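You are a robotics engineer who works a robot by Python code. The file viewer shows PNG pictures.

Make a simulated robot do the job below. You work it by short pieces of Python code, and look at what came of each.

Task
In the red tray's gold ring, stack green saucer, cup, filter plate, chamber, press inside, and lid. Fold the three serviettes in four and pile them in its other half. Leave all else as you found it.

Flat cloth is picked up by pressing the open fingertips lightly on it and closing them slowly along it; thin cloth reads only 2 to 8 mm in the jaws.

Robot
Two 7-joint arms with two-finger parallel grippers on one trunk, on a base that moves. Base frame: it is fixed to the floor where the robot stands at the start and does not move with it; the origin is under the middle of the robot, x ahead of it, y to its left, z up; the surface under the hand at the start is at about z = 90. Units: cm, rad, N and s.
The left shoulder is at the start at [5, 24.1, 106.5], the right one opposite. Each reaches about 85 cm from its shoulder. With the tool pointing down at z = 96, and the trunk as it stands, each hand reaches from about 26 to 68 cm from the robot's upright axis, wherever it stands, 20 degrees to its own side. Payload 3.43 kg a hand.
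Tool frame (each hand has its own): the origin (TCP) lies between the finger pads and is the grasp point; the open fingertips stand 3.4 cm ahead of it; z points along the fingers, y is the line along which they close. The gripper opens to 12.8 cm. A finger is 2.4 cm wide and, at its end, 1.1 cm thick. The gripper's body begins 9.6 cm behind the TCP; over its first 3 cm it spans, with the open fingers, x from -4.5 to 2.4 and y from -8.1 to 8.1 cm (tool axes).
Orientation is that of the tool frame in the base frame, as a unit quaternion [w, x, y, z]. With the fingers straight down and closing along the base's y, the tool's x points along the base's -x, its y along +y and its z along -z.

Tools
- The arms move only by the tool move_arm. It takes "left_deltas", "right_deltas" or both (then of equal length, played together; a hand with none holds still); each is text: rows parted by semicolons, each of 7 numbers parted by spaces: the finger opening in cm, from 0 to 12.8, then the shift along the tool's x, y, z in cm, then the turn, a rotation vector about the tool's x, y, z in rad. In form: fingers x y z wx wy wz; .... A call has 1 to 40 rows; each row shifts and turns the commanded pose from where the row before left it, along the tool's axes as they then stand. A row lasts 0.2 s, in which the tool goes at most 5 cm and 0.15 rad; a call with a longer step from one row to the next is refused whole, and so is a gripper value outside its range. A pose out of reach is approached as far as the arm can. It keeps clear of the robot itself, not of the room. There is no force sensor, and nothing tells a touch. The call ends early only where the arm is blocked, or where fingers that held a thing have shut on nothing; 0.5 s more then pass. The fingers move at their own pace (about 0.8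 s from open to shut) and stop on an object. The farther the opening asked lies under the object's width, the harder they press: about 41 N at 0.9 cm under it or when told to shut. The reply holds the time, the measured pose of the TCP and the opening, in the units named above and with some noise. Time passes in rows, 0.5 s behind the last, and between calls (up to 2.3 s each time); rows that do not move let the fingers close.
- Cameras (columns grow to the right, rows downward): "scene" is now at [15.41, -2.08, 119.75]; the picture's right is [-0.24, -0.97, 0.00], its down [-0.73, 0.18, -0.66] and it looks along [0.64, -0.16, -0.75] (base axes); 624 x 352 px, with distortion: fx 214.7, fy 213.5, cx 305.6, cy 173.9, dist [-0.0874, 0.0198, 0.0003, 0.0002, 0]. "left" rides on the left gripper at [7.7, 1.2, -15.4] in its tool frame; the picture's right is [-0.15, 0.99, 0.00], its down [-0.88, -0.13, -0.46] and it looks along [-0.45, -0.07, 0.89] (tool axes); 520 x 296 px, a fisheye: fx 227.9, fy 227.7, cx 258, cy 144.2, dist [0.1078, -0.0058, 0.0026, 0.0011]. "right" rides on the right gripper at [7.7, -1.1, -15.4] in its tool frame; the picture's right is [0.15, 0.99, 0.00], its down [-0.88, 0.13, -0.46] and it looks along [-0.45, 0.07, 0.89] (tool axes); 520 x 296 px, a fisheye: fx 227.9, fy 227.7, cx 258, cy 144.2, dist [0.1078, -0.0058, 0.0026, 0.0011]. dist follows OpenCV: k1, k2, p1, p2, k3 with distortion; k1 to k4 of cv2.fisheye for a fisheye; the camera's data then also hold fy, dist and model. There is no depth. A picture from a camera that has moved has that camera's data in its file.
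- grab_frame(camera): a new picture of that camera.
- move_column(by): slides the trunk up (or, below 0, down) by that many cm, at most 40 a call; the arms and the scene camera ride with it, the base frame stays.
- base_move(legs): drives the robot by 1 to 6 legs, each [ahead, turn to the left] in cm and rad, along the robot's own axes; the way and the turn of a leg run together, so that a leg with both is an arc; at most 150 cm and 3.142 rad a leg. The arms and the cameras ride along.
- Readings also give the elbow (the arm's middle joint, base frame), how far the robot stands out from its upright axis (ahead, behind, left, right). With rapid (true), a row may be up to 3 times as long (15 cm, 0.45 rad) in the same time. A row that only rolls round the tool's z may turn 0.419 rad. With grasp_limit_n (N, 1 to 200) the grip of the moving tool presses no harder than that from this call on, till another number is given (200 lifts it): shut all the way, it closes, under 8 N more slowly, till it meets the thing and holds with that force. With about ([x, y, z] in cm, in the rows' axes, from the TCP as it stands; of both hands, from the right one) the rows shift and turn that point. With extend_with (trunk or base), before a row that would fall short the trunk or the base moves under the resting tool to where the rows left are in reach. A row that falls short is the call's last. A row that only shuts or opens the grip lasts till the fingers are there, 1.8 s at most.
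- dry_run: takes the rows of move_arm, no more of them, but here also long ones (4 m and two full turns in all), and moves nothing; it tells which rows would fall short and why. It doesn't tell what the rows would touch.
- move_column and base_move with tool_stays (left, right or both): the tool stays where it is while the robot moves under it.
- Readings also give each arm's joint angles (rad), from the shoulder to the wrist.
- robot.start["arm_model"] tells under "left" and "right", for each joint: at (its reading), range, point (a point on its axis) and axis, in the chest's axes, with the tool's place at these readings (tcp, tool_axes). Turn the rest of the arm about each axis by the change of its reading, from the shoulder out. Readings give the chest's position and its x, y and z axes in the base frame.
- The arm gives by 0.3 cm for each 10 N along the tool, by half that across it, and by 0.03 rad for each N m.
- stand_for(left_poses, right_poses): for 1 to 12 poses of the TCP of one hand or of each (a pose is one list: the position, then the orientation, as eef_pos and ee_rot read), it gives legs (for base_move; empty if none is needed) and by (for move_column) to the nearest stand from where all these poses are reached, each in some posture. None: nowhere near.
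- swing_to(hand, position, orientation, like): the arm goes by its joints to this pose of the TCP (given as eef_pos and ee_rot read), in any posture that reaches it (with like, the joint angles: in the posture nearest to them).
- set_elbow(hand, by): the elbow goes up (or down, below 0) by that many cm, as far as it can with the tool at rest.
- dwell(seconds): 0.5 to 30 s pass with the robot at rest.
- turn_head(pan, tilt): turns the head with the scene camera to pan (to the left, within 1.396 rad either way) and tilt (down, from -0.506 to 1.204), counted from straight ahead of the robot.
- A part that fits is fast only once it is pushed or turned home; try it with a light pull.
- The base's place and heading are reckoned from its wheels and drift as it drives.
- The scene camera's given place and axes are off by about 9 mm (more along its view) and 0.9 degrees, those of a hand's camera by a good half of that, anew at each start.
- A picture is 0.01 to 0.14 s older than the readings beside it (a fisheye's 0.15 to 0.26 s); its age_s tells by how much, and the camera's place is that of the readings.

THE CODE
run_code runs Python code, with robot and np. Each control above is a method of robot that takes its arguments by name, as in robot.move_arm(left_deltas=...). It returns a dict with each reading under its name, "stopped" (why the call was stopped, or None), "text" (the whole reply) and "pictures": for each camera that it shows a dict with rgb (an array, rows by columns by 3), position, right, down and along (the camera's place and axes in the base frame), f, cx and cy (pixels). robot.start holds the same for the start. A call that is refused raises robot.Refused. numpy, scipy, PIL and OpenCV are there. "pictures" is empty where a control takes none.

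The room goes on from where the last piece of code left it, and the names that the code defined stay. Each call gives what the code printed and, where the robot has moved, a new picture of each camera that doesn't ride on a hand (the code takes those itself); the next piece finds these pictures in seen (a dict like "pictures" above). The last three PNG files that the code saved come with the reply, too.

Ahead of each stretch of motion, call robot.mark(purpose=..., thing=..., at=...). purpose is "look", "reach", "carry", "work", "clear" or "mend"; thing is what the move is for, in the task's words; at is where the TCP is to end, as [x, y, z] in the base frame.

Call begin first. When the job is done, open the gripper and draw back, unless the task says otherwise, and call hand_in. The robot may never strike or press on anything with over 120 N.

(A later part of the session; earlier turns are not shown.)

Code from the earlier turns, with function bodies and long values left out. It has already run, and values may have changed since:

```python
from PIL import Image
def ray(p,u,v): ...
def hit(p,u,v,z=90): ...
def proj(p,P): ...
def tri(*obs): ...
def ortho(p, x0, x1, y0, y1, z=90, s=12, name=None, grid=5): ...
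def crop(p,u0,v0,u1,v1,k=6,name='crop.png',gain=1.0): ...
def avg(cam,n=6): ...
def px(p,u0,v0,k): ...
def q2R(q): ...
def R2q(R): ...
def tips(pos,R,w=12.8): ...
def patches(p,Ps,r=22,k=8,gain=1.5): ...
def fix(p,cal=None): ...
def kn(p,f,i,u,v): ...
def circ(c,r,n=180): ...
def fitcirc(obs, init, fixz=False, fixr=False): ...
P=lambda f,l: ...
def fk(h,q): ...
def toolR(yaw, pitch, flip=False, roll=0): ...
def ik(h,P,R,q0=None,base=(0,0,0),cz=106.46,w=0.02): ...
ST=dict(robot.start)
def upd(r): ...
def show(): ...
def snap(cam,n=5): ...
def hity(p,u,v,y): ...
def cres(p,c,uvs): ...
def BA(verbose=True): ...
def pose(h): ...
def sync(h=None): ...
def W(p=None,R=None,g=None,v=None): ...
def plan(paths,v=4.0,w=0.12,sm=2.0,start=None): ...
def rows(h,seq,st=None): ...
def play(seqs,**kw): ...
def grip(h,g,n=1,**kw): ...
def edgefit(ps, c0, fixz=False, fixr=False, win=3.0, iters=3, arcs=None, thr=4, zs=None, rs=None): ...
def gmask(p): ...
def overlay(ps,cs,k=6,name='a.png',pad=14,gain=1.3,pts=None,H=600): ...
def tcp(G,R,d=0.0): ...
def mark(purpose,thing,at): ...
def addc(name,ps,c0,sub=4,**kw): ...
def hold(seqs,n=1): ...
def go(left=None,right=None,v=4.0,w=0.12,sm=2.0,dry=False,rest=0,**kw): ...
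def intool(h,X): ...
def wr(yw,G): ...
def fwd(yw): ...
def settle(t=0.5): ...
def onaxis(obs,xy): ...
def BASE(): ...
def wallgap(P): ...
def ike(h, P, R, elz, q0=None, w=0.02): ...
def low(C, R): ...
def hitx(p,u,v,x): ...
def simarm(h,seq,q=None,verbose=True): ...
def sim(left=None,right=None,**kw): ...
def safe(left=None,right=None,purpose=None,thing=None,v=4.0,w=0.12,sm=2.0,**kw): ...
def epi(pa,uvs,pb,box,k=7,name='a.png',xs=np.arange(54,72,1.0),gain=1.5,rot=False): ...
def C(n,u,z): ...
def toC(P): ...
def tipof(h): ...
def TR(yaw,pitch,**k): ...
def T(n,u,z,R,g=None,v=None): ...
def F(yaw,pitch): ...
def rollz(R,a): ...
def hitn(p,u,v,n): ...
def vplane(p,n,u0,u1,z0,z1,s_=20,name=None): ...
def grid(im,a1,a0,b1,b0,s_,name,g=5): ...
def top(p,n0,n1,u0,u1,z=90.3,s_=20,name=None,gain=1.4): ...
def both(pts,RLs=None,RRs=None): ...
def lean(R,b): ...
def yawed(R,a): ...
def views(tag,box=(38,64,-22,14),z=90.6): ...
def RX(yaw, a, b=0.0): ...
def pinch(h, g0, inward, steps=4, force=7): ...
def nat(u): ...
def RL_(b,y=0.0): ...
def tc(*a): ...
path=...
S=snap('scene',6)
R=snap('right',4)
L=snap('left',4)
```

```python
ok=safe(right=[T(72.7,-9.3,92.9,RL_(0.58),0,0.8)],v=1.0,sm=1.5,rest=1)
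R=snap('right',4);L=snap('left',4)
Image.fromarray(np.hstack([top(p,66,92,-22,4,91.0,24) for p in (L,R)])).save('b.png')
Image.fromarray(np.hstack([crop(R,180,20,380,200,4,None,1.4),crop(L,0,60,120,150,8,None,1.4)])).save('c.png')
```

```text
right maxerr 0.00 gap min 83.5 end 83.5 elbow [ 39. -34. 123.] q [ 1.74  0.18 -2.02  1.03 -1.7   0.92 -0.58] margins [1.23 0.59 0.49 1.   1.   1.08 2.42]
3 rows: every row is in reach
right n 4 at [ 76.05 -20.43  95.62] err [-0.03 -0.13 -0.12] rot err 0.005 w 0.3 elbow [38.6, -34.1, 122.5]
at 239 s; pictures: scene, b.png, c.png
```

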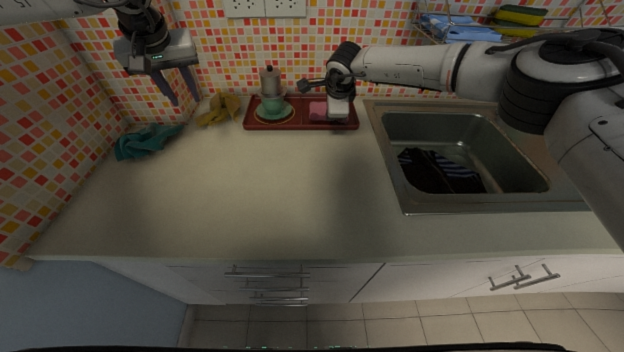

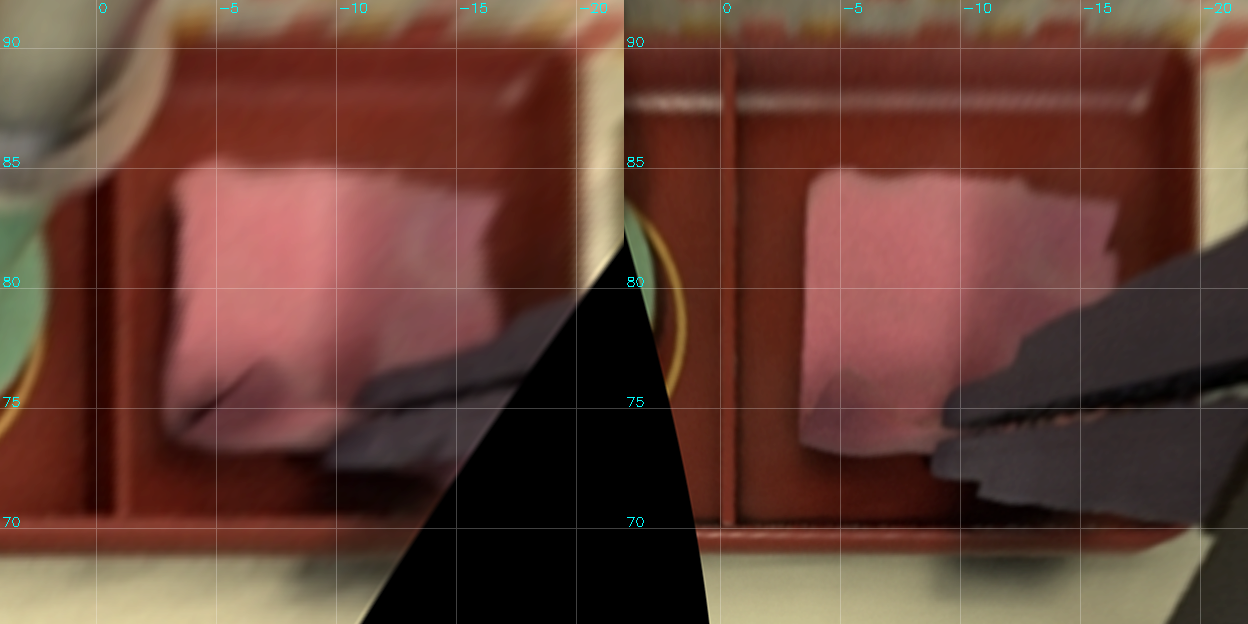

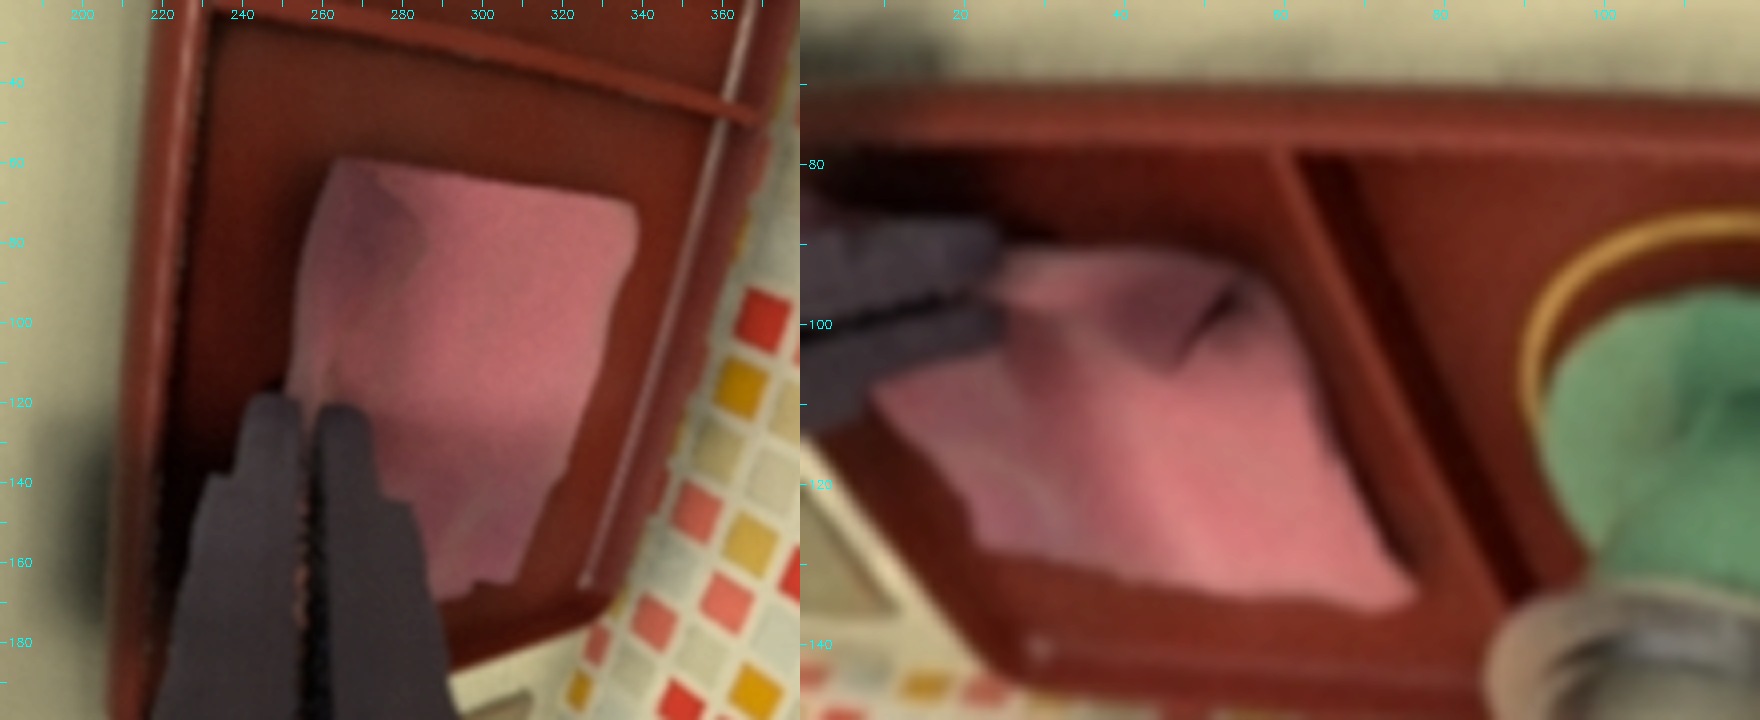

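```python
mark('clear','pink serviette',tcp(C(68.5,-9.5,100.0),RL_(0.55)))
grip('right',1.5,n=2)
ok=safe(right=[T(71.3,-9.3,95.3,RL_(0.58),1.5,1.5),T(68.5,-9.5,100.0,RL_(0.55),2.5)],v=2.5,sm=1.5,rest=2)
S=snap('scene',6);R=snap('right',4);L=snap('left',6)
Image.fromarray(np.hstack([top(p,66,92,-22,4,91.0,24) for p in (L,R)])).save('b.png')
Image.fromarray(np.hstack([crop(R,160,20,360,200,4,None,1.4),crop(L,0,60,120,150,8,None,1.4)])).save('c.png')
_=crop(L,170,10,440,190,6,'a.png',1.6)
```

```text
right n 2 at [ 76.14 -20.44  95.63] err [ 0.06 -0.14 -0.11] rot err 0.005 w 1.48 elbow [38.6, -34.1, 122.5]
right maxerr 0.01 gap min 83.8 end 86.5 elbow [ 37. -37. 128.] q [ 1.9   0.28 -1.98  1.26 -1.64  1.07 -0.54] margins [1.07 0.6  0.55 1.02 1.16 0.94 2.43]
6 rows: every row is in reach
right n 8 at [ 71.98 -19.98 102.77] err [ 0.   -0.03 -0.13] rot err 0.002 w 2.51 elbow [36.5, -36.7, 127.8]
at 243 s; pictures: scene, b.png, c.png, a.png
```

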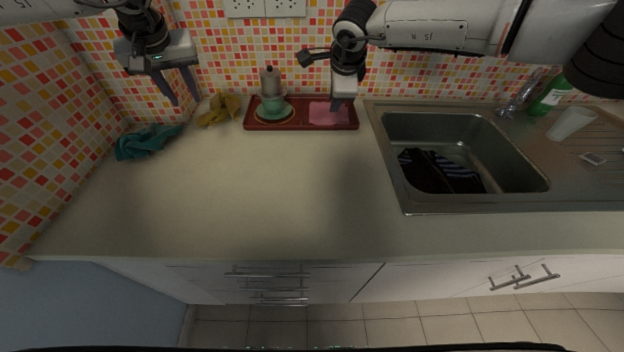

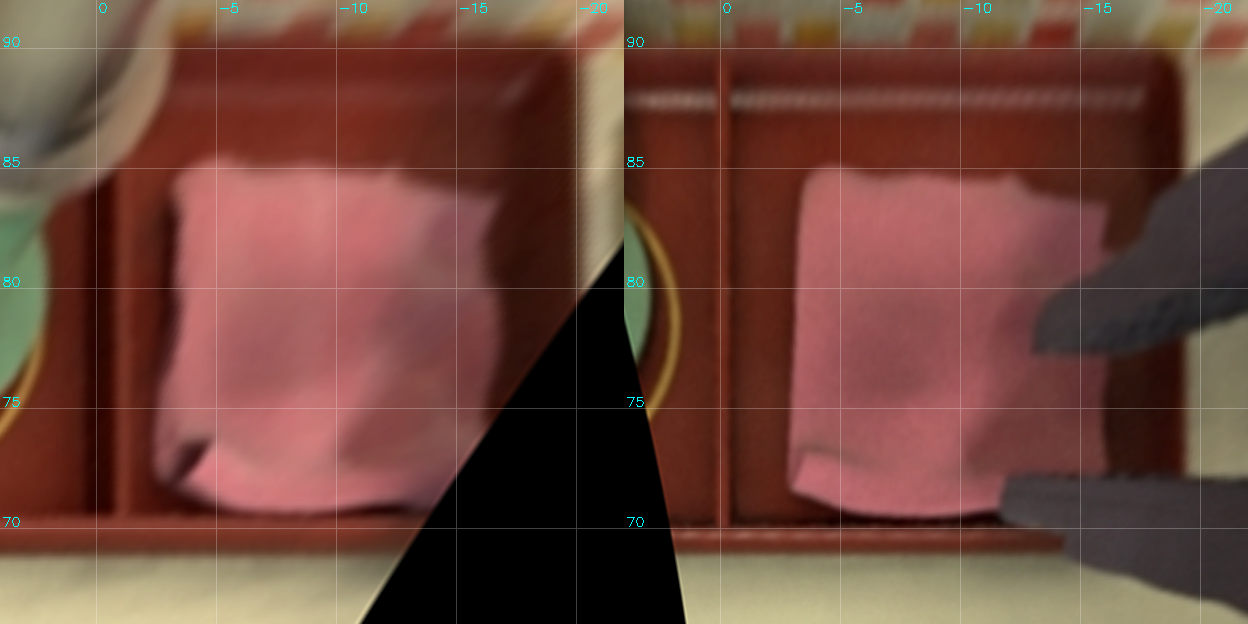

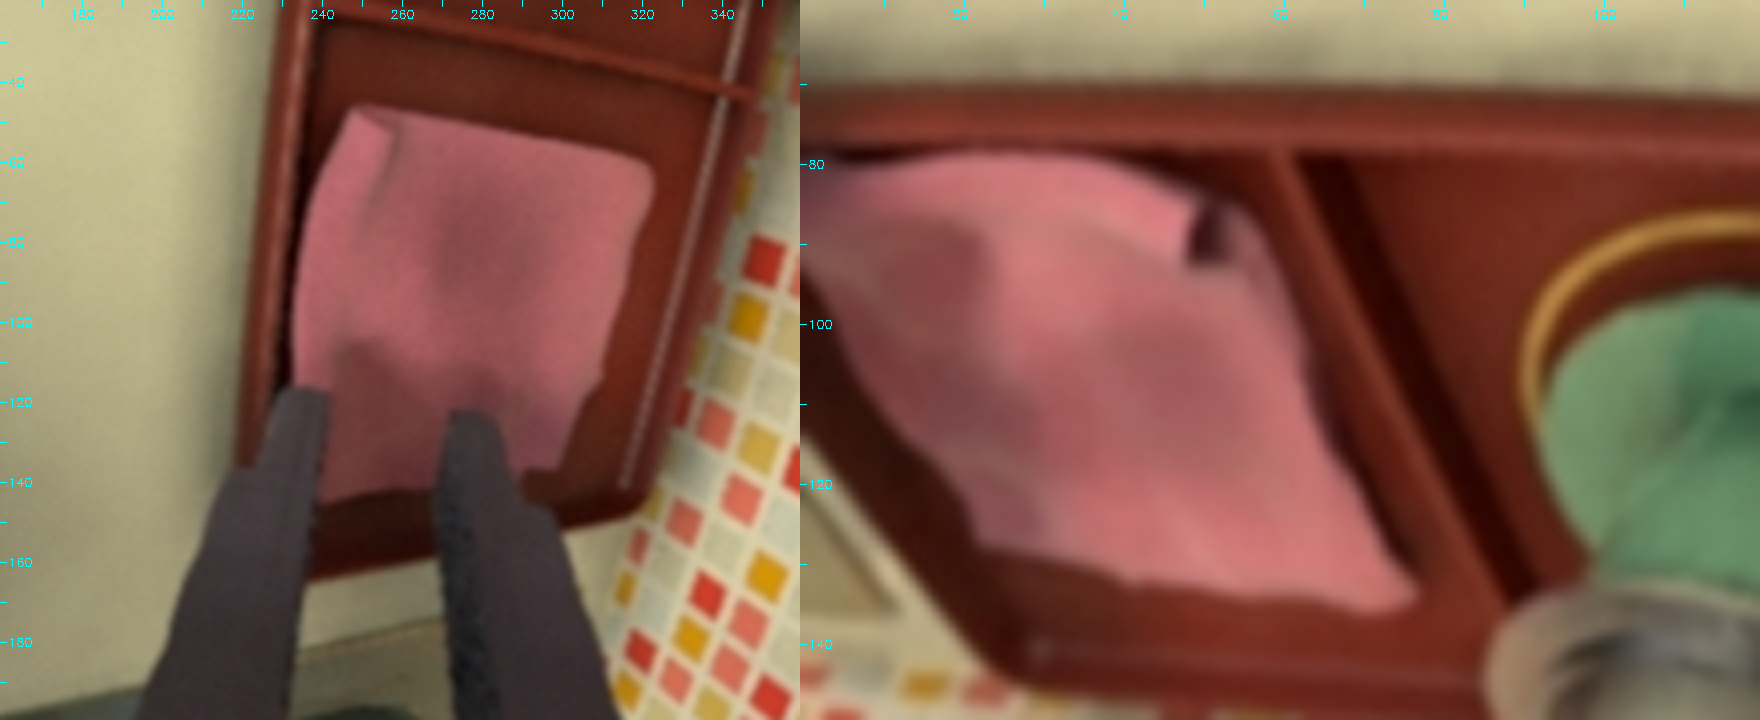

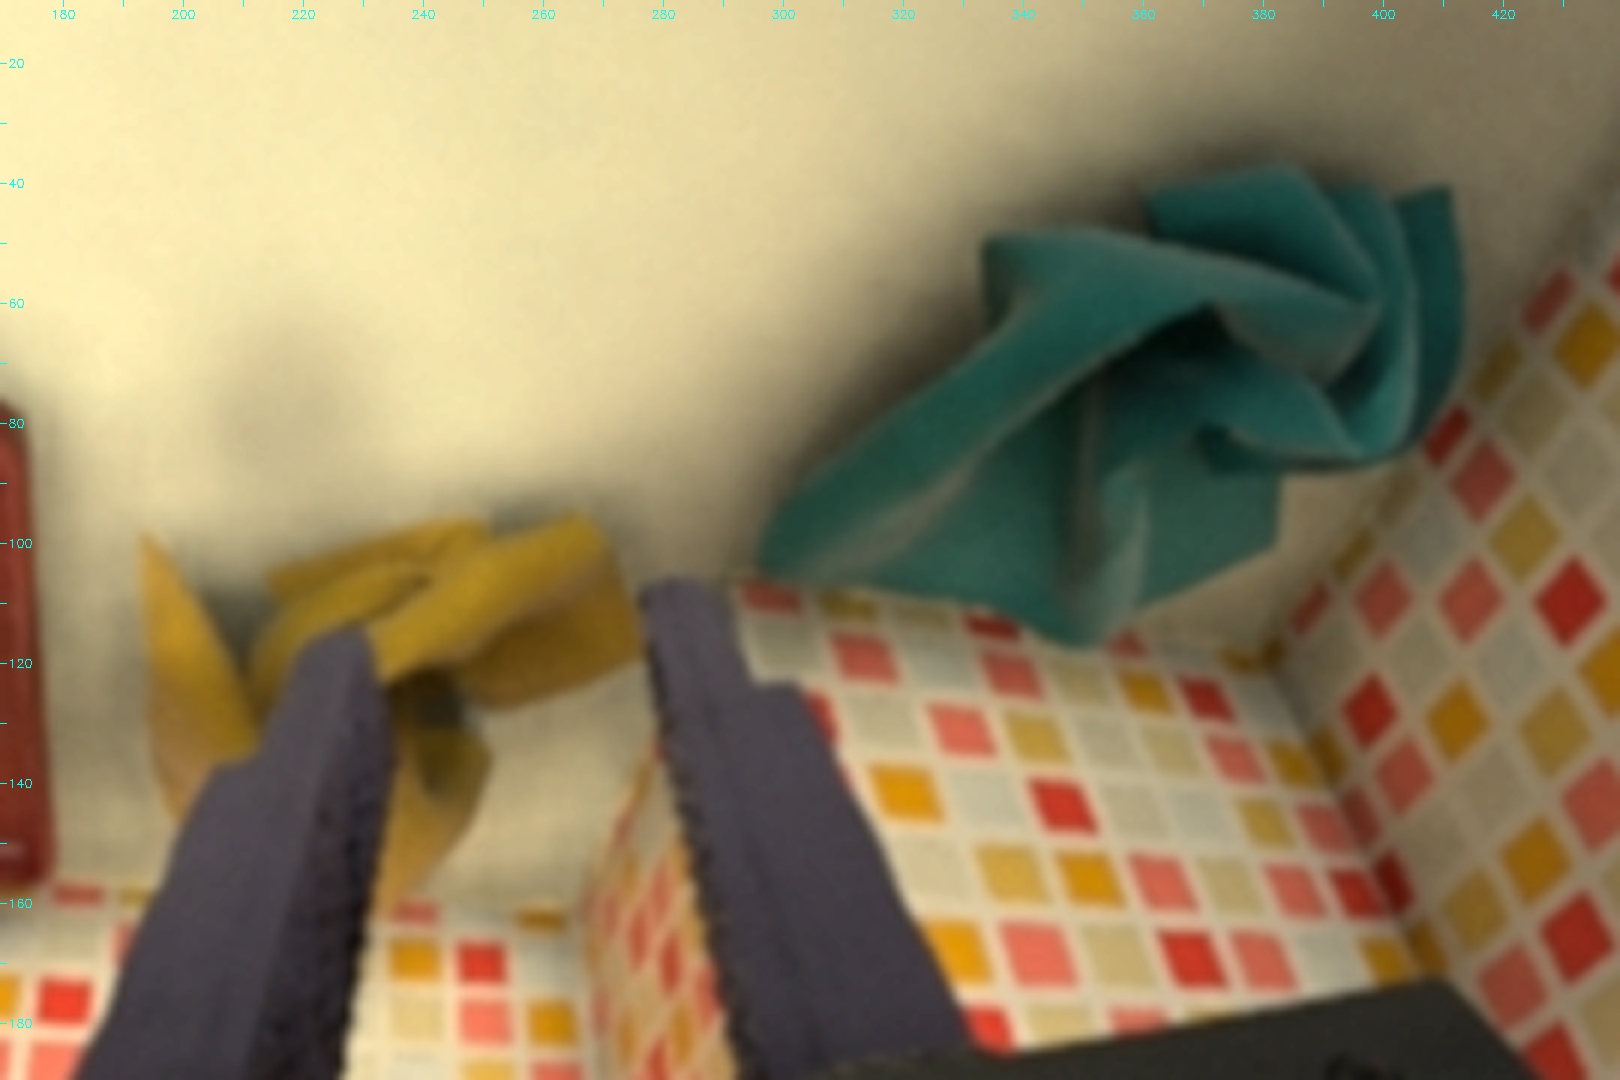

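```python
S=snap('scene',12);L=snap('left',10)
_=crop(S,105,80,255,170,10,'a.png',1.8)
_=crop(L,180,80,290,175,12,'c.png',1.5)
Image.fromarray(np.hstack([top(p,52,92,16,57,91.0,20) for p in (S,L)])).save('b.png')
```

```text
at 243 s; pictures: a.png, c.png, b.png
```

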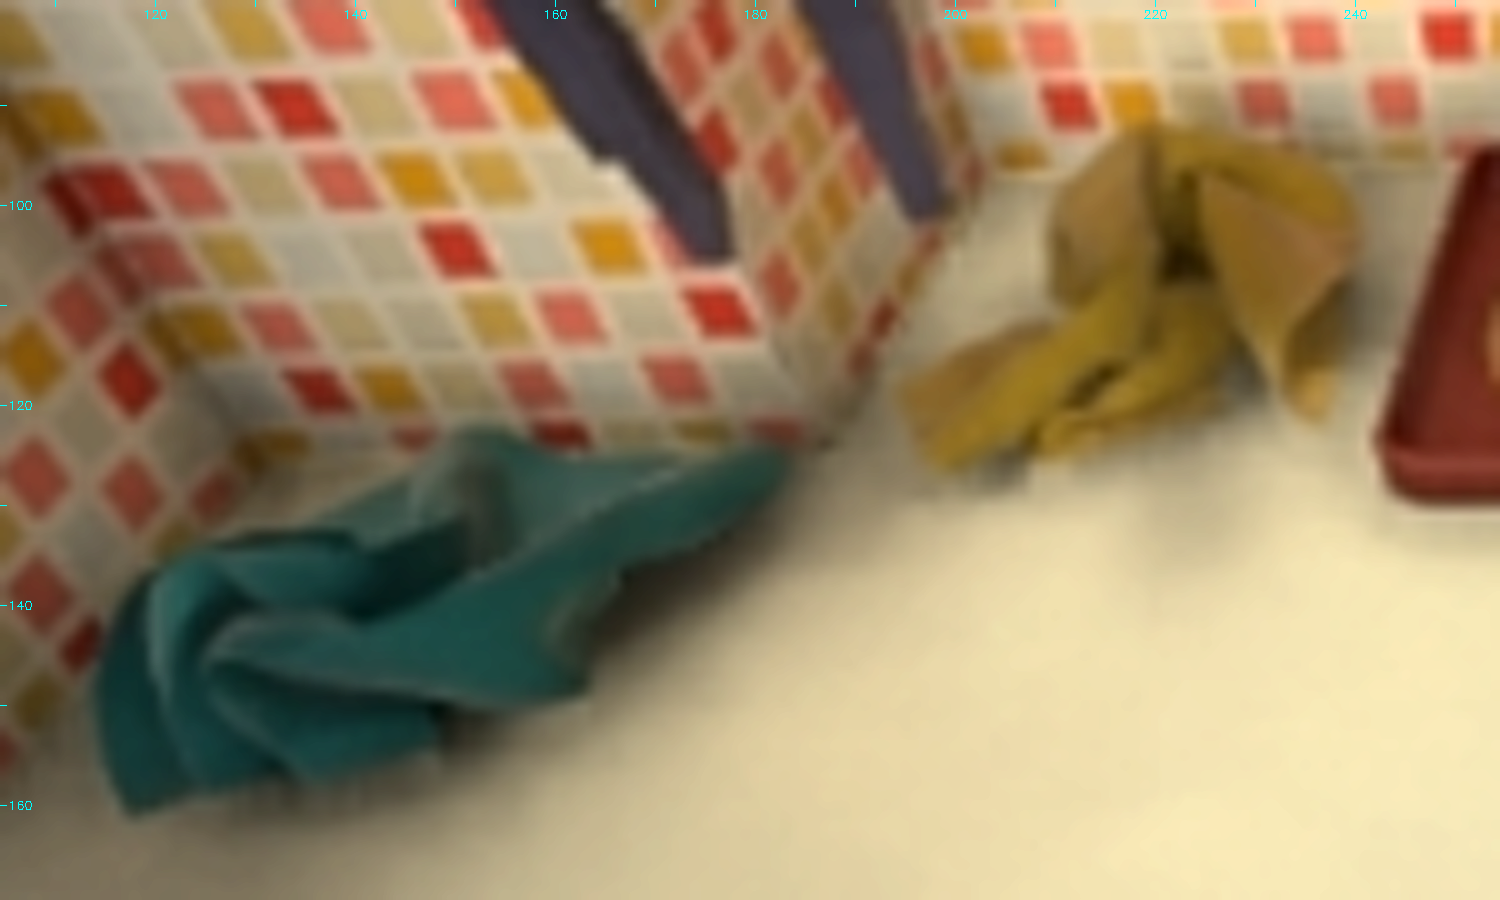

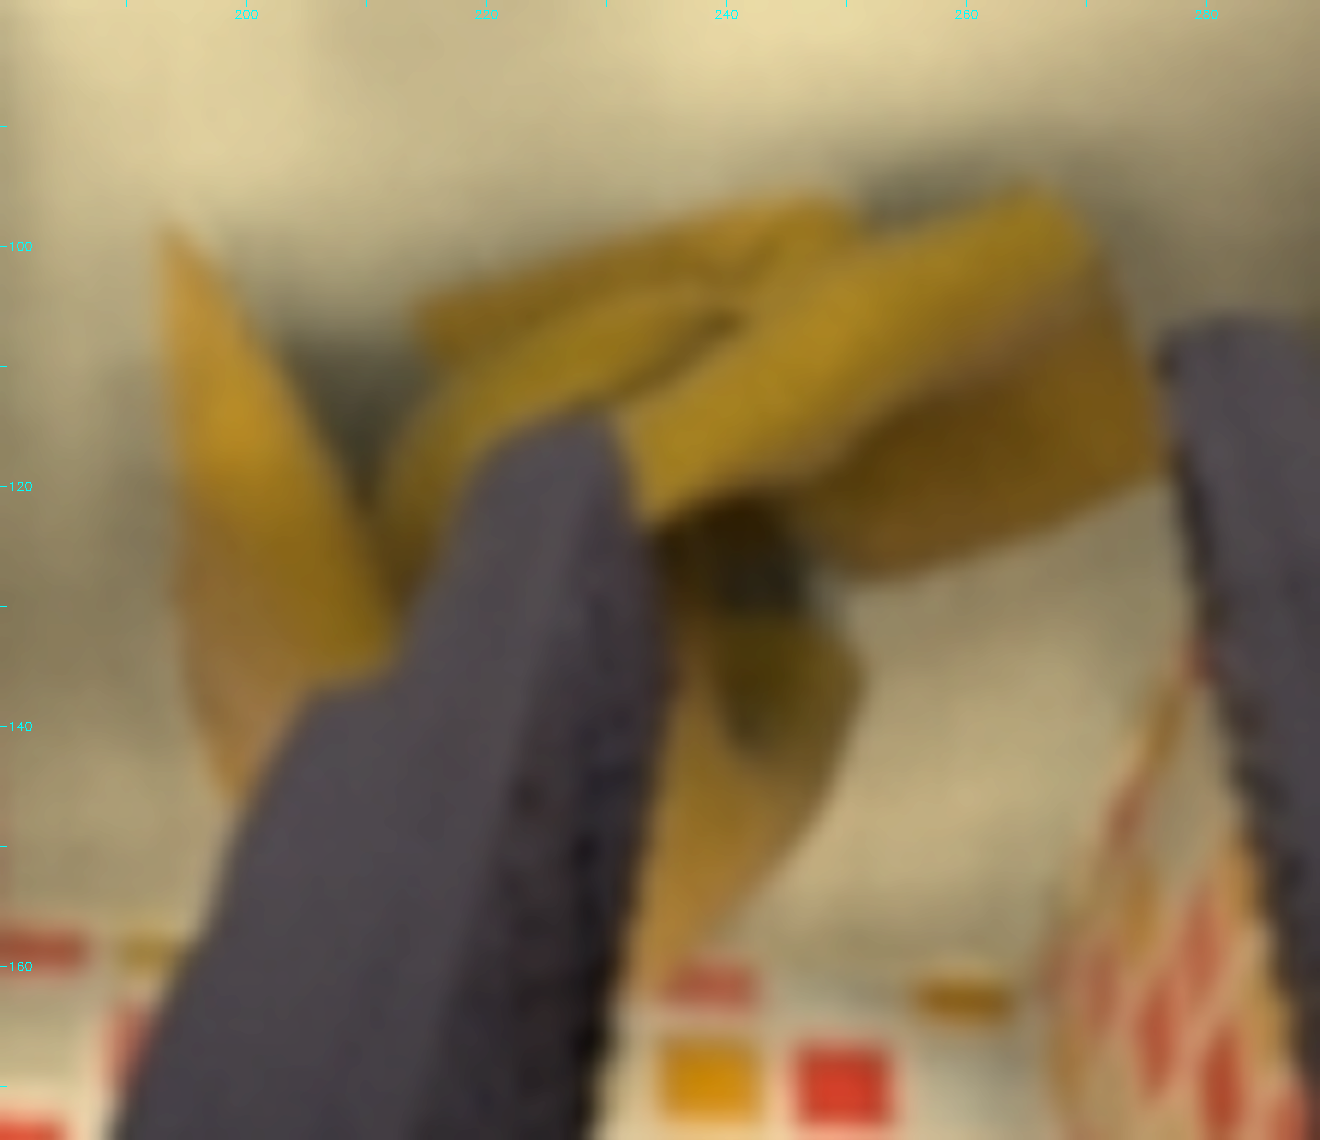

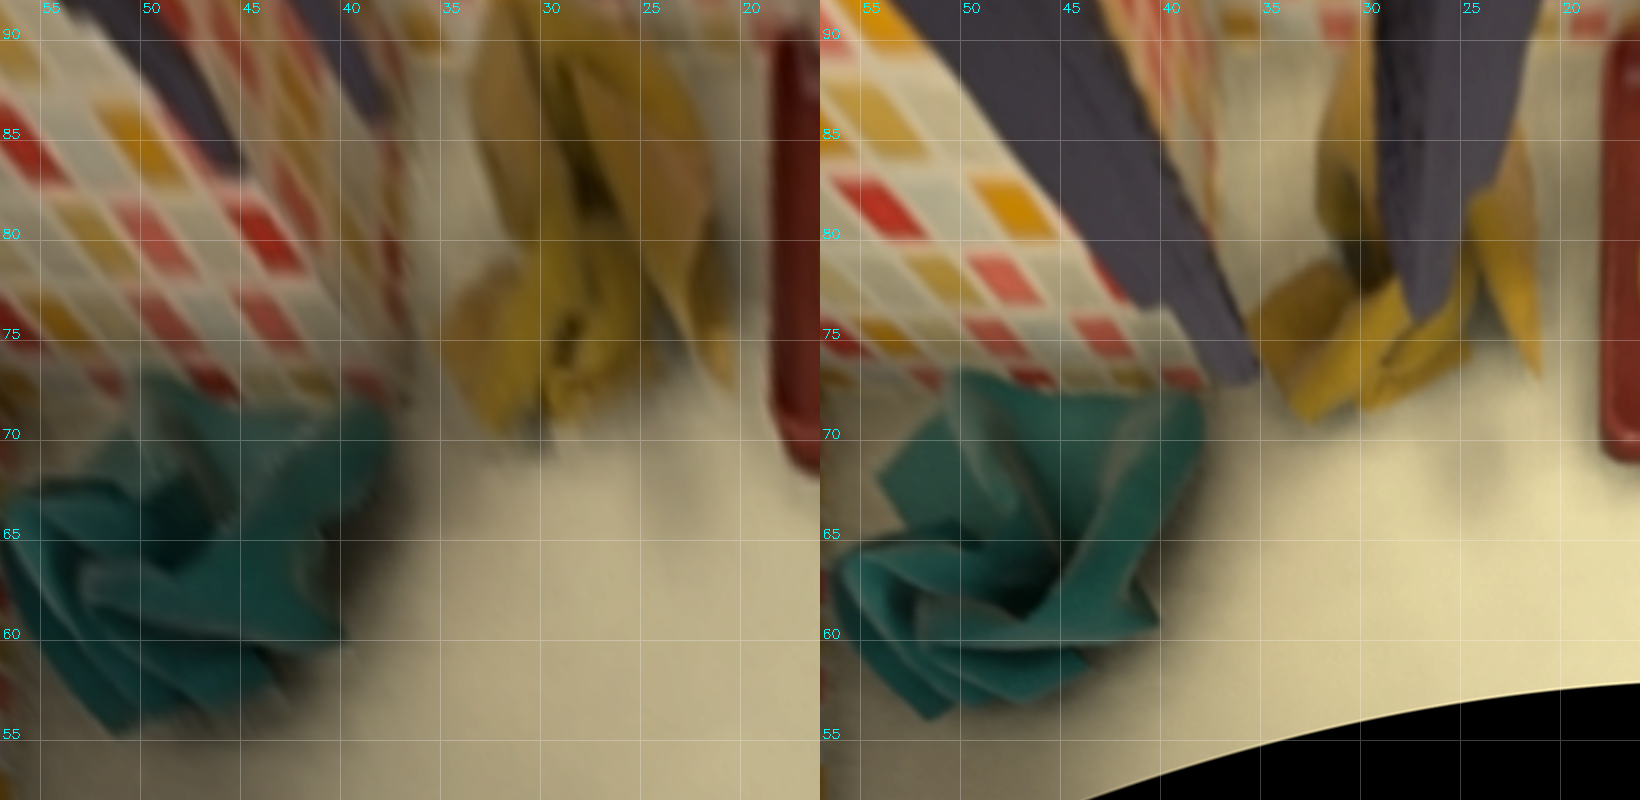

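```python
L0=L;S0=S
r=tri((L,333,49),(S,163.3,148.8));print(toC(r[0]).round(2),r[1])
Rt=TR(-0.45,0.08)
ok=safe(left=[T(61.5,35,102,TR(-0.1,0.25),3.6),T(60.5,40.0,97.5,Rt,3.6)],purpose='reach',thing='teal serviette',v=3.5,rest=2)
L=snap('left',8);S=snap('scene',6)
_=crop(L,170,20,400,210,6,'a.png',2.0)
Image.fromarray(np.hstack([top(p,53,70,35,52,90.5,36,gain=2.0) for p in (L0,L)])).save('b.png')
```

```text
[61.19 40.56 89.99] [0.08, 0.08]
left maxerr 22.62 gap min 4.7 end 4.7 elbow [ 33.  46. 125.] q [ 2.04  1.09 -2.06  1.29 -1.48  1.42 -2.95] margins [0.92 1.11 0.5  1.06 1.15 0.38 0.05]
NOT MOVED: model
at 243 s; pictures: a.png, b.png
```

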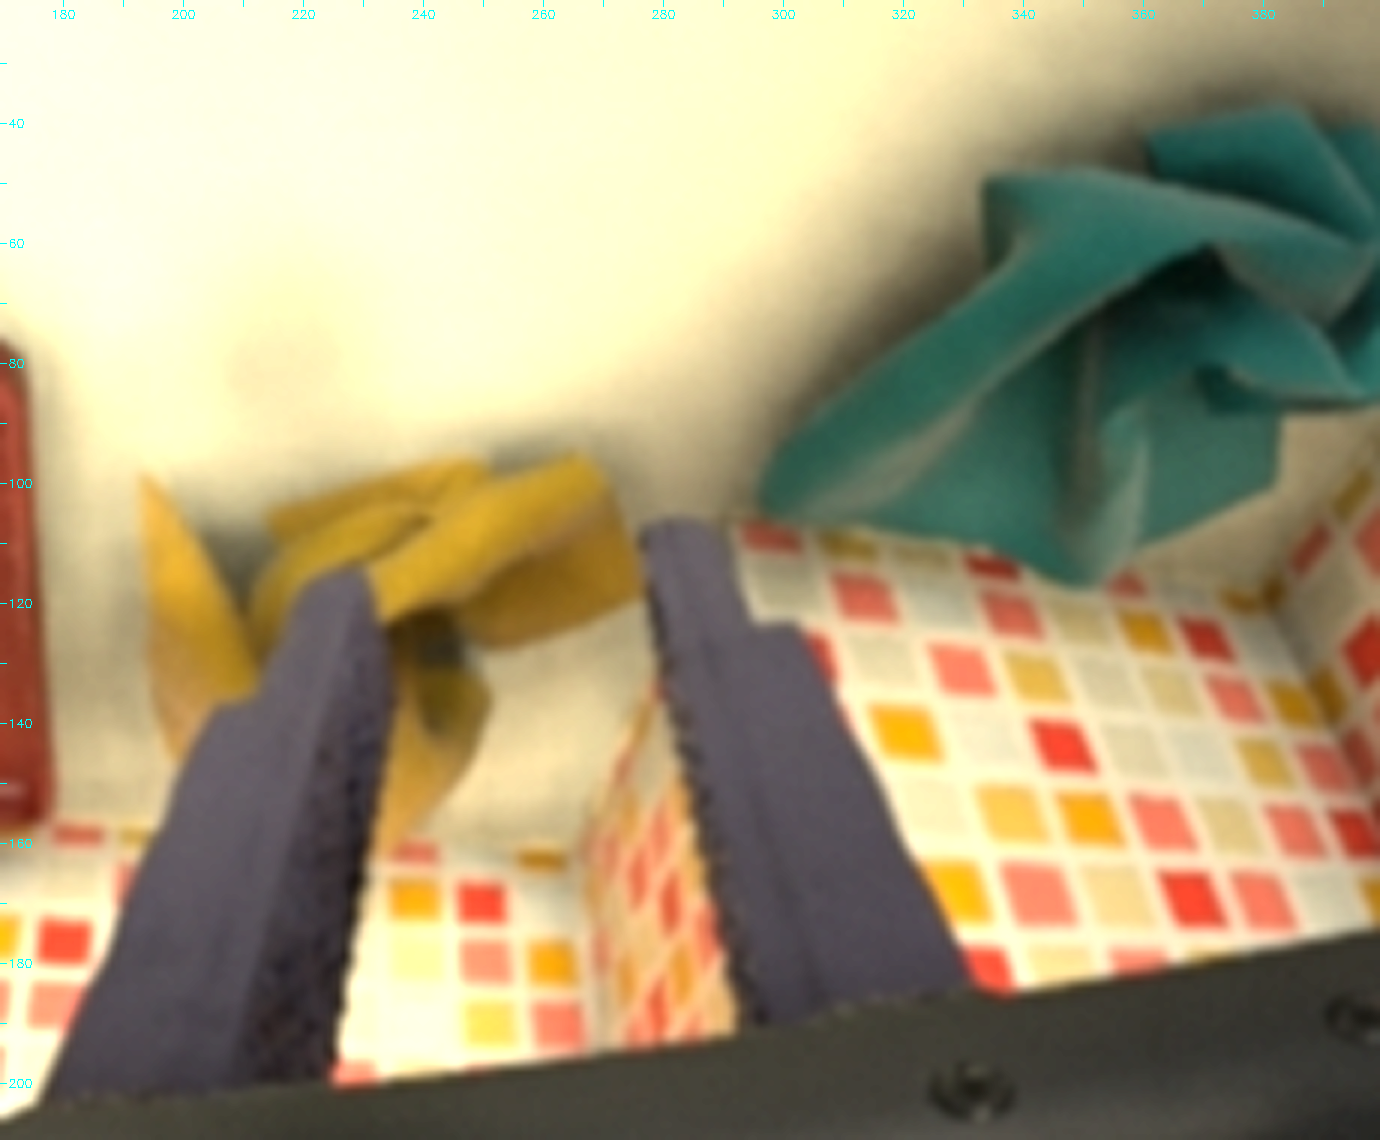

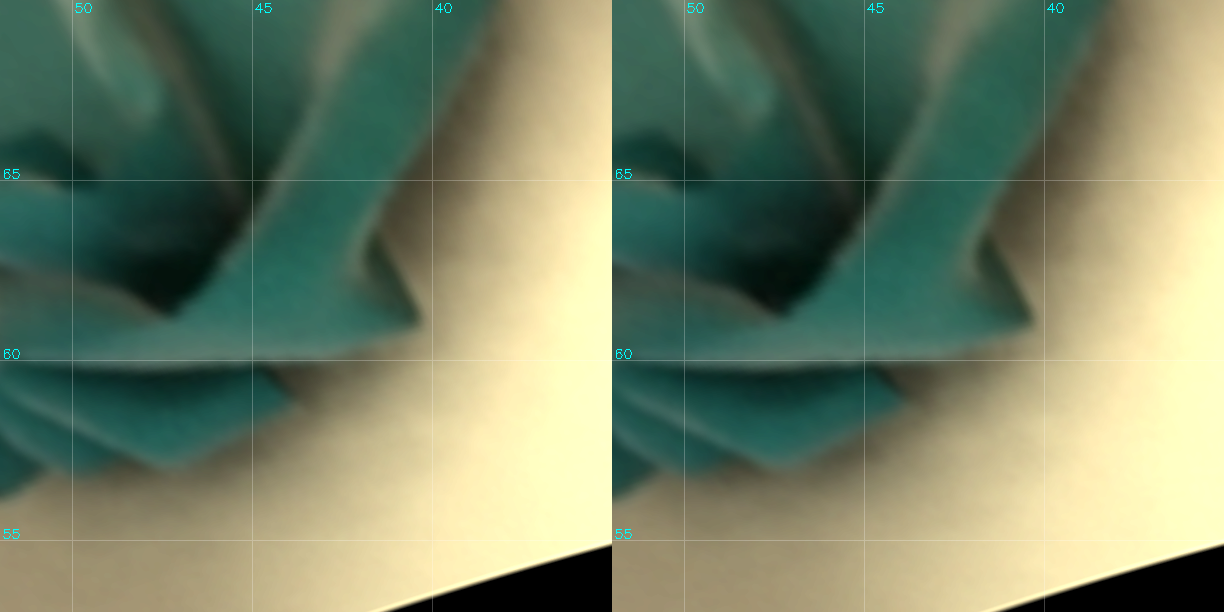

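```python
print(toC(np.array(ST['left_elbow'])))
```

```text
[ 28.25854634  42.47610338 127.9       ]
at 243 s; pictures: none, as the robot has not moved
```

```python
G=(61.6,41.3,90.1)
for y,p in [(2.75,0.0),(2.75,-0.15),(2.75,-0.3),(2.6,0),(1.18,0.45),(1.18,0.2),(-0.3,0.0),(-0.2,0.0),(-0.3,0.2)]:
    Rt=TR(y,p);print(y,p)
    mid=TR((y+0.35)/2,0.25) if y>0 else TR(0.1,0.25)
    sim(left=[T(61.5,34,103,mid,3.6),T(61.0,41.0,97.5,Rt,3.6),T(*G,Rt,3.6)])
    for elz in (130,136):
        q,e,el=ike('left',tcp(C(*G),Rt),Rt,elz,q0=np.array(ST['left_joint angles'])+np.array([0,0,0,0,0,0,y-0.35]));print('   ',elz,q.round(2),round(e,2),toC(el).round(1))
```

```text
2.75 0.0
left maxerr 0.01 gap min 13.2 end 15.4 elbow [ 44.  34. 120.] q [ 1.63  0.6  -1.84  0.64 -1.35  1.47 -0.37] margins [0.99 0.86 0.68 0.61 1.2  0.3  0.99]
    130 [ 1.81  0.5  -2.51  0.65 -0.77  1.3  -0.46] 0.03 [ 32.4  37.9 123.6]
    136 [ 1.81  0.5  -2.51  0.65 -0.77  1.3  -0.46] 0.06 [ 32.3  37.9 123.7]
2.75 -0.15
left maxerr 0.01 gap min 10.3 end 10.5 elbow [ 41.  39. 120.] q [ 1.66  0.8  -1.83  0.95 -1.37  1.3  -0.26] margins [0.99 0.86 0.68 0.79 1.2  0.31 0.99]
    130 [ 1.93  0.66 -2.51  0.95 -0.83  1.08 -0.39] 0.01 [ 29.2  42.1 126. ]
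    136 [ 1.93  0.66 -2.51  0.95 -0.83  1.08 -0.39] 0.02 [ 29.2  42.1 126. ]
2.75 -0.3
left maxerr 0.02 gap min 7.0 end 7.3 elbow [ 38.  43. 120.] q [ 1.66  0.95 -1.82  1.16 -1.39  1.14 -0.21] margins [0.99 0.87 0.68 0.81 1.2  0.31 1.  ]
    130 [ 2.    0.8  -2.51  1.16 -0.9   0.89 -0.35] 0.01 [ 26.1  45.5 126.5]
    136 [ 2.    0.8  -2.51  1.16 -0.9   0.89 -0.35] 0.02 [ 26.1  45.5 126.5]
2.6 0
left maxerr 0.02 gap min 13.2 end 15.4 elbow [ 44.  34. 120.] q [ 1.63  0.6  -1.84  0.64 -1.35  1.47 -0.52] margins [0.99 0.88 0.68 0.61 1.2  0.32 0.99]
    130 [ 1.81  0.5  -2.51  0.65 -0.77  1.3  -0.61] 0.03 [ 32.4  37.9 123.6]
    136 [ 1.81  0.5  -2.51  0.65 -0.77  1.3  -0.61] 0.06 [ 32.3  37.9 123.7]
1.18 0.45
left maxerr 0.01 gap min 13.1 end 13.6 elbow [ 43.  36. 122.] q [ 1.74  0.66 -2.02  1.2  -1.77  1.36 -1.38] margins [0.99 1.07 0.54 1.07 1.09 0.48 0.98]
    130 [ 1.96  0.51 -2.51  1.2  -1.42  1.12 -1.38] 0.01 [ 31.2  38.3 127.5]
    136 [ 1.96  0.51 -2.51  1.2  -1.42  1.12 -1.38] 0.02 [ 31.2  38.3 127.5]
1.18 0.2
left maxerr 0.01 gap min 13.1 end 13.5 elbow [ 43.  36. 121.] q [ 1.7   0.67 -1.92  0.96 -1.53  1.38 -1.67] margins [0.99 1.07 0.64 0.93 1.21 0.47 0.98]
    130 [ 1.92  0.53 -2.51  0.96 -1.06  1.15 -1.74] 0.01 [ 31.2  38.8 126.4]
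    136 [ 1.92  0.53 -2.51  0.96 -1.06  1.15 -1.74] 0.03 [ 31.2  38.8 126.4]
-0.3 0.0
left maxerr 21.36 gap min 6.6 end 7.0 elbow [ 37.  43. 123.] q [ 1.85  0.96 -2.05  1.07 -1.45  1.36 -2.95] margins [1.   1.11 0.52 0.99 1.22 0.39 0.05]
    130 [ 1.69  0.79 -1.86  1.14 -1.56  1.35 -2.94] 5.03 [ 28.2  44.7 120.7]
    136 [ 1.69  0.79 -1.87  1.14 -1.55  1.34 -2.94] 5.03 [ 28.2  44.7 120.8]
-0.2 0.0
left maxerr 16.75 gap min 7.9 end 8.0 elbow [ 39.  42. 118.] q [ 1.52  0.91 -1.48  0.97 -1.71  1.54 -2.95] margins [1.   1.11 0.72 0.94 1.15 0.32 0.05]
    130 [ 1.64  0.77 -1.78  1.05 -1.56  1.39 -2.94] 3.87 [ 28.7  44.2 119.9]
    136 [ 1.65  0.77 -1.79  1.05 -1.55  1.39 -2.94] 3.87 [ 28.7  44.2 120. ]
-0.3 0.2
left maxerr 14.91 gap min 4.9 end 5.1 elbow [ 35.  45. 119.] q [ 1.64  1.07 -1.69  1.26 -1.68  1.29 -2.96] margins [1.   1.11 0.72 1.07 1.15 0.43 0.04]
    130 [ 1.74  0.92 -1.92  1.3  -1.56  1.15 -2.94] 3.56 [ 25.2  47.6 121.2]
    136 [ 1.75  0.91 -1.94  1.3  -1.55  1.14 -2.94] 3.56 [ 25.2  47.5 121.4]
at 243 s; pictures: none, as the robot has not moved
```

```python
Rt=TR(2.62,0.0)
ok=safe(left=[T(60.5,34,103,TR(1.45,0.2),3.6),T(60.8,40.3,97.0,Rt,3.6)],purpose='reach',thing='teal serviette',v=3.5,w=0.135,rest=2)
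L=snap('left',8);S=snap('scene',6)
_=crop(L,150,20,380,210,6,'a.png',2.0)
Image.fromarray(np.hstack([top(p,53,70,35,52,90.5,36,gain=2.0) for p in (L0,L)])).save('b.png')
```

```text
left maxerr 0.02 gap min 13.2 end 14.6 elbow [ 43.  35. 123.] q [ 1.77  0.63 -1.85  0.74 -1.34  1.58 -0.44] margins [0.99 0.94 0.7  0.7  1.2  0.33 1.  ]
20 rows: every row is in reach
left n 22 at [ 72.57  30.21 100.19] err [-0.19  0.01 -0.21] rot err 0.014 w 3.57 elbow [43.1, 34.9, 123.0]
at 247 s; pictures: scene, a.png, b.png
```

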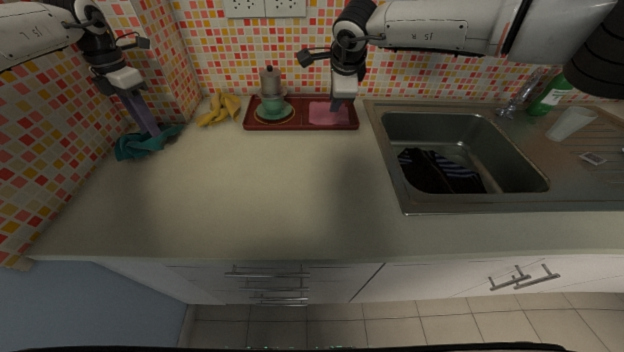

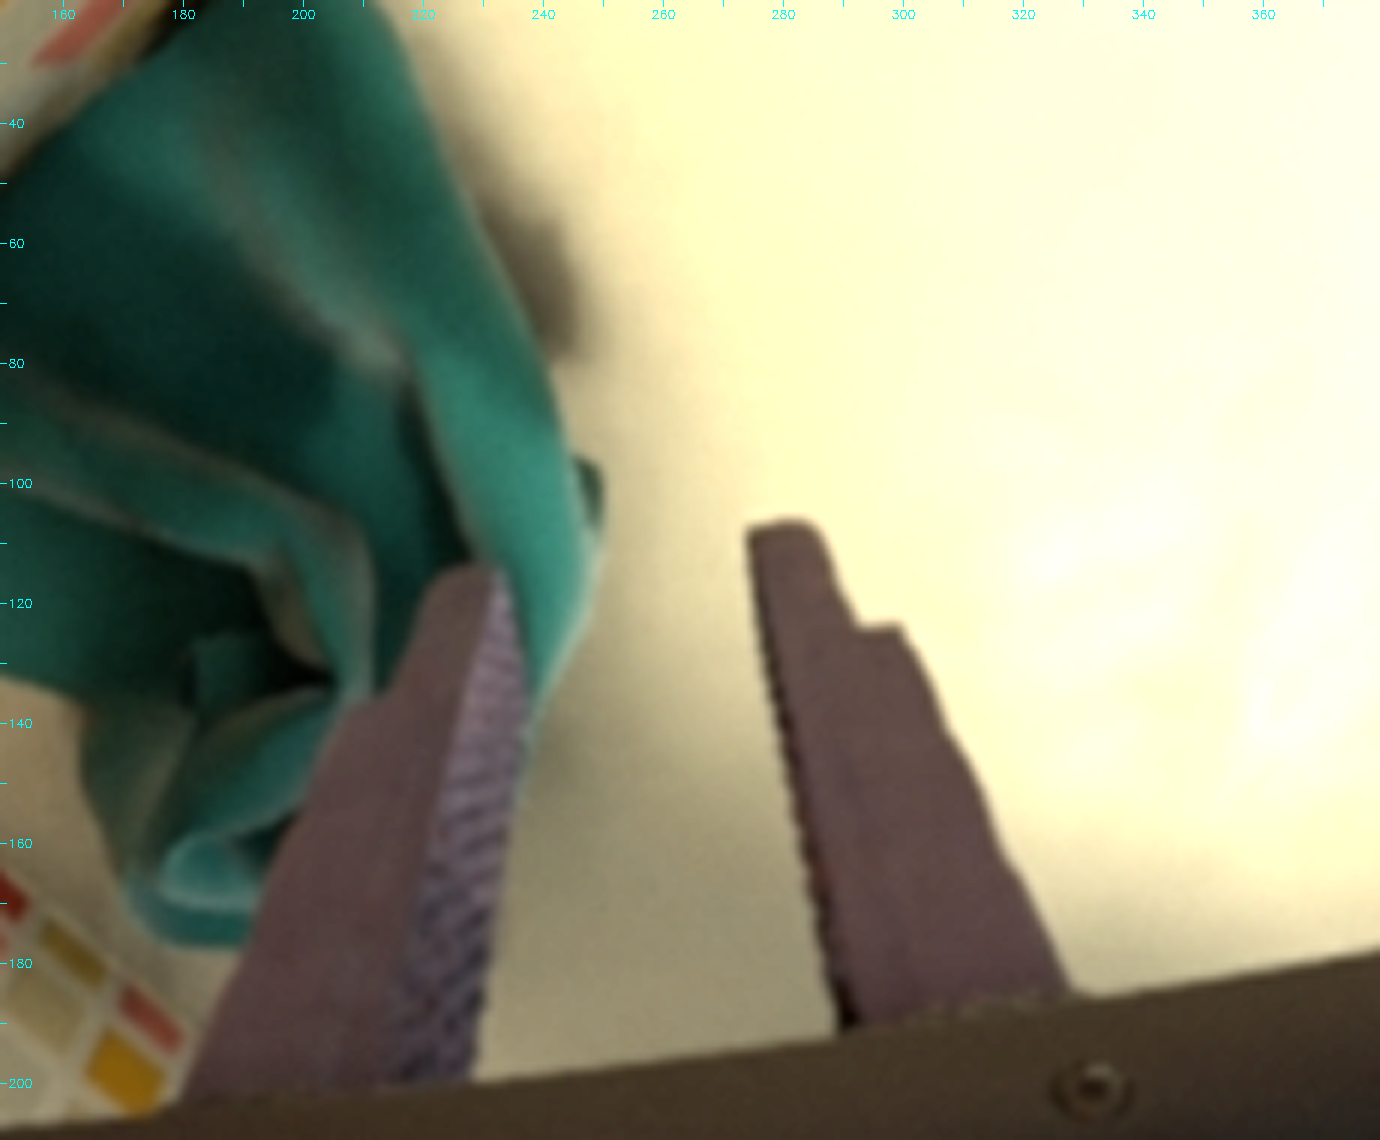

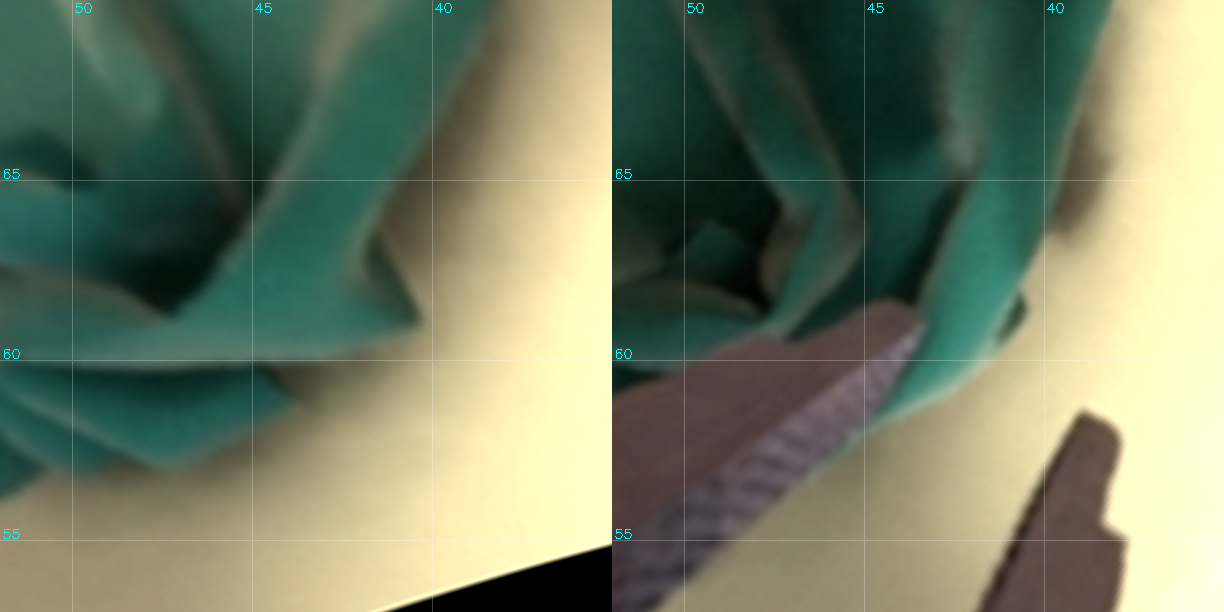

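```python
def curve_match(pa,ptsa,pb,ptsb):
    # for each point in a: where its ray meets the sheet of rays through the polyline in b
    ptsb=np.array(ptsb,float);dense=np.vstack([np.linspace(ptsb[i],ptsb[i+1],30) for i in range(len(ptsb)-1)])
    for a in ptsa:
        best=min((tri((pa,*a),(pb,*b))+(b,) for b in dense),key=lambda r:r[1][0])
        print(a,toC(best[0]).round(1),best[1][0],best[2].round(0))
print('cams',toC(L0['position']).round(1),toC(L['position']).round(1),toC(S0['position']).round(1))
near0=[(333,49),(340,48.3),(350,47.5),(360,49),(375,52.5),(398,60)]
print('near edge');curve_match(L,[(250,100),(250,108),(248,118),(243,129),(238,139)],L0,near0)
print('near edge S');curve_match(L0,near0,S0,[(163.3,148.8),(155,150.5),(148,150),(137,148),(125.5,145)])
print('ridge');curve_match(L,[(246,100),(243,90),(238,72),(230,55),(222,38)],L0,[(343,55),(338,62),(325,72),(310,85),(299,97)])
Image.fromarray(np.hstack([crop(L0,310,30,390,100,12,None,2.2),crop(L,205,75,275,145,12,None,2.2)])).save('c.png')
```

```text
cams [ 48.   23.9 119.1] [ 66.8  35.5 116.3] [ 14.9  -1.  131.9]
near edge
(250, 100) [61.  40.6 90.2] 0.01 [335.  49.]
(250, 108) [60.4 41.1 90.8] 0.01 [341.  48.]
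(248, 118) [59.8 42.  91.4] 0.01 [349.  48.]
(243, 129) [59.3 43.1 92.1] 0.01 [359.  49.]
(238, 139) [58.9 44.1 92.8] 0.01 [368.  51.]
near edge S
(333, 49) [61.2 40.6 90. ] 0.08 [163. 149.]
(340, 48.3) [60.8 41.5 90.1] 0.01 [160. 149.]
(350, 47.5) [60.2 42.8 90.3] 0.0 [155. 150.]
(360, 49) [59.8 44.1 90.9] 0.0 [149. 150.]
(375, 52.5) [59.2 45.9 92.1] 0.02 [140. 149.]
(398, 60) [58.3 48.4 94.2] 0.02 [126. 145.]
ridge
(246, 100) [61.9 40.5 92.7] 0.0 [337.  63.]
(243, 90) [62.9 40.1 92.5] 0.01 [331.  67.]
(238, 72) [64.7 39.3 92.3] 0.02 [321.  75.]
(230, 55) [66.5 38.9 91.7] 0.01 [313.  82.]
(222, 38) [68.4 38.4 91.4] 0.01 [305.  90.]
at 247 s; pictures: c.png
```

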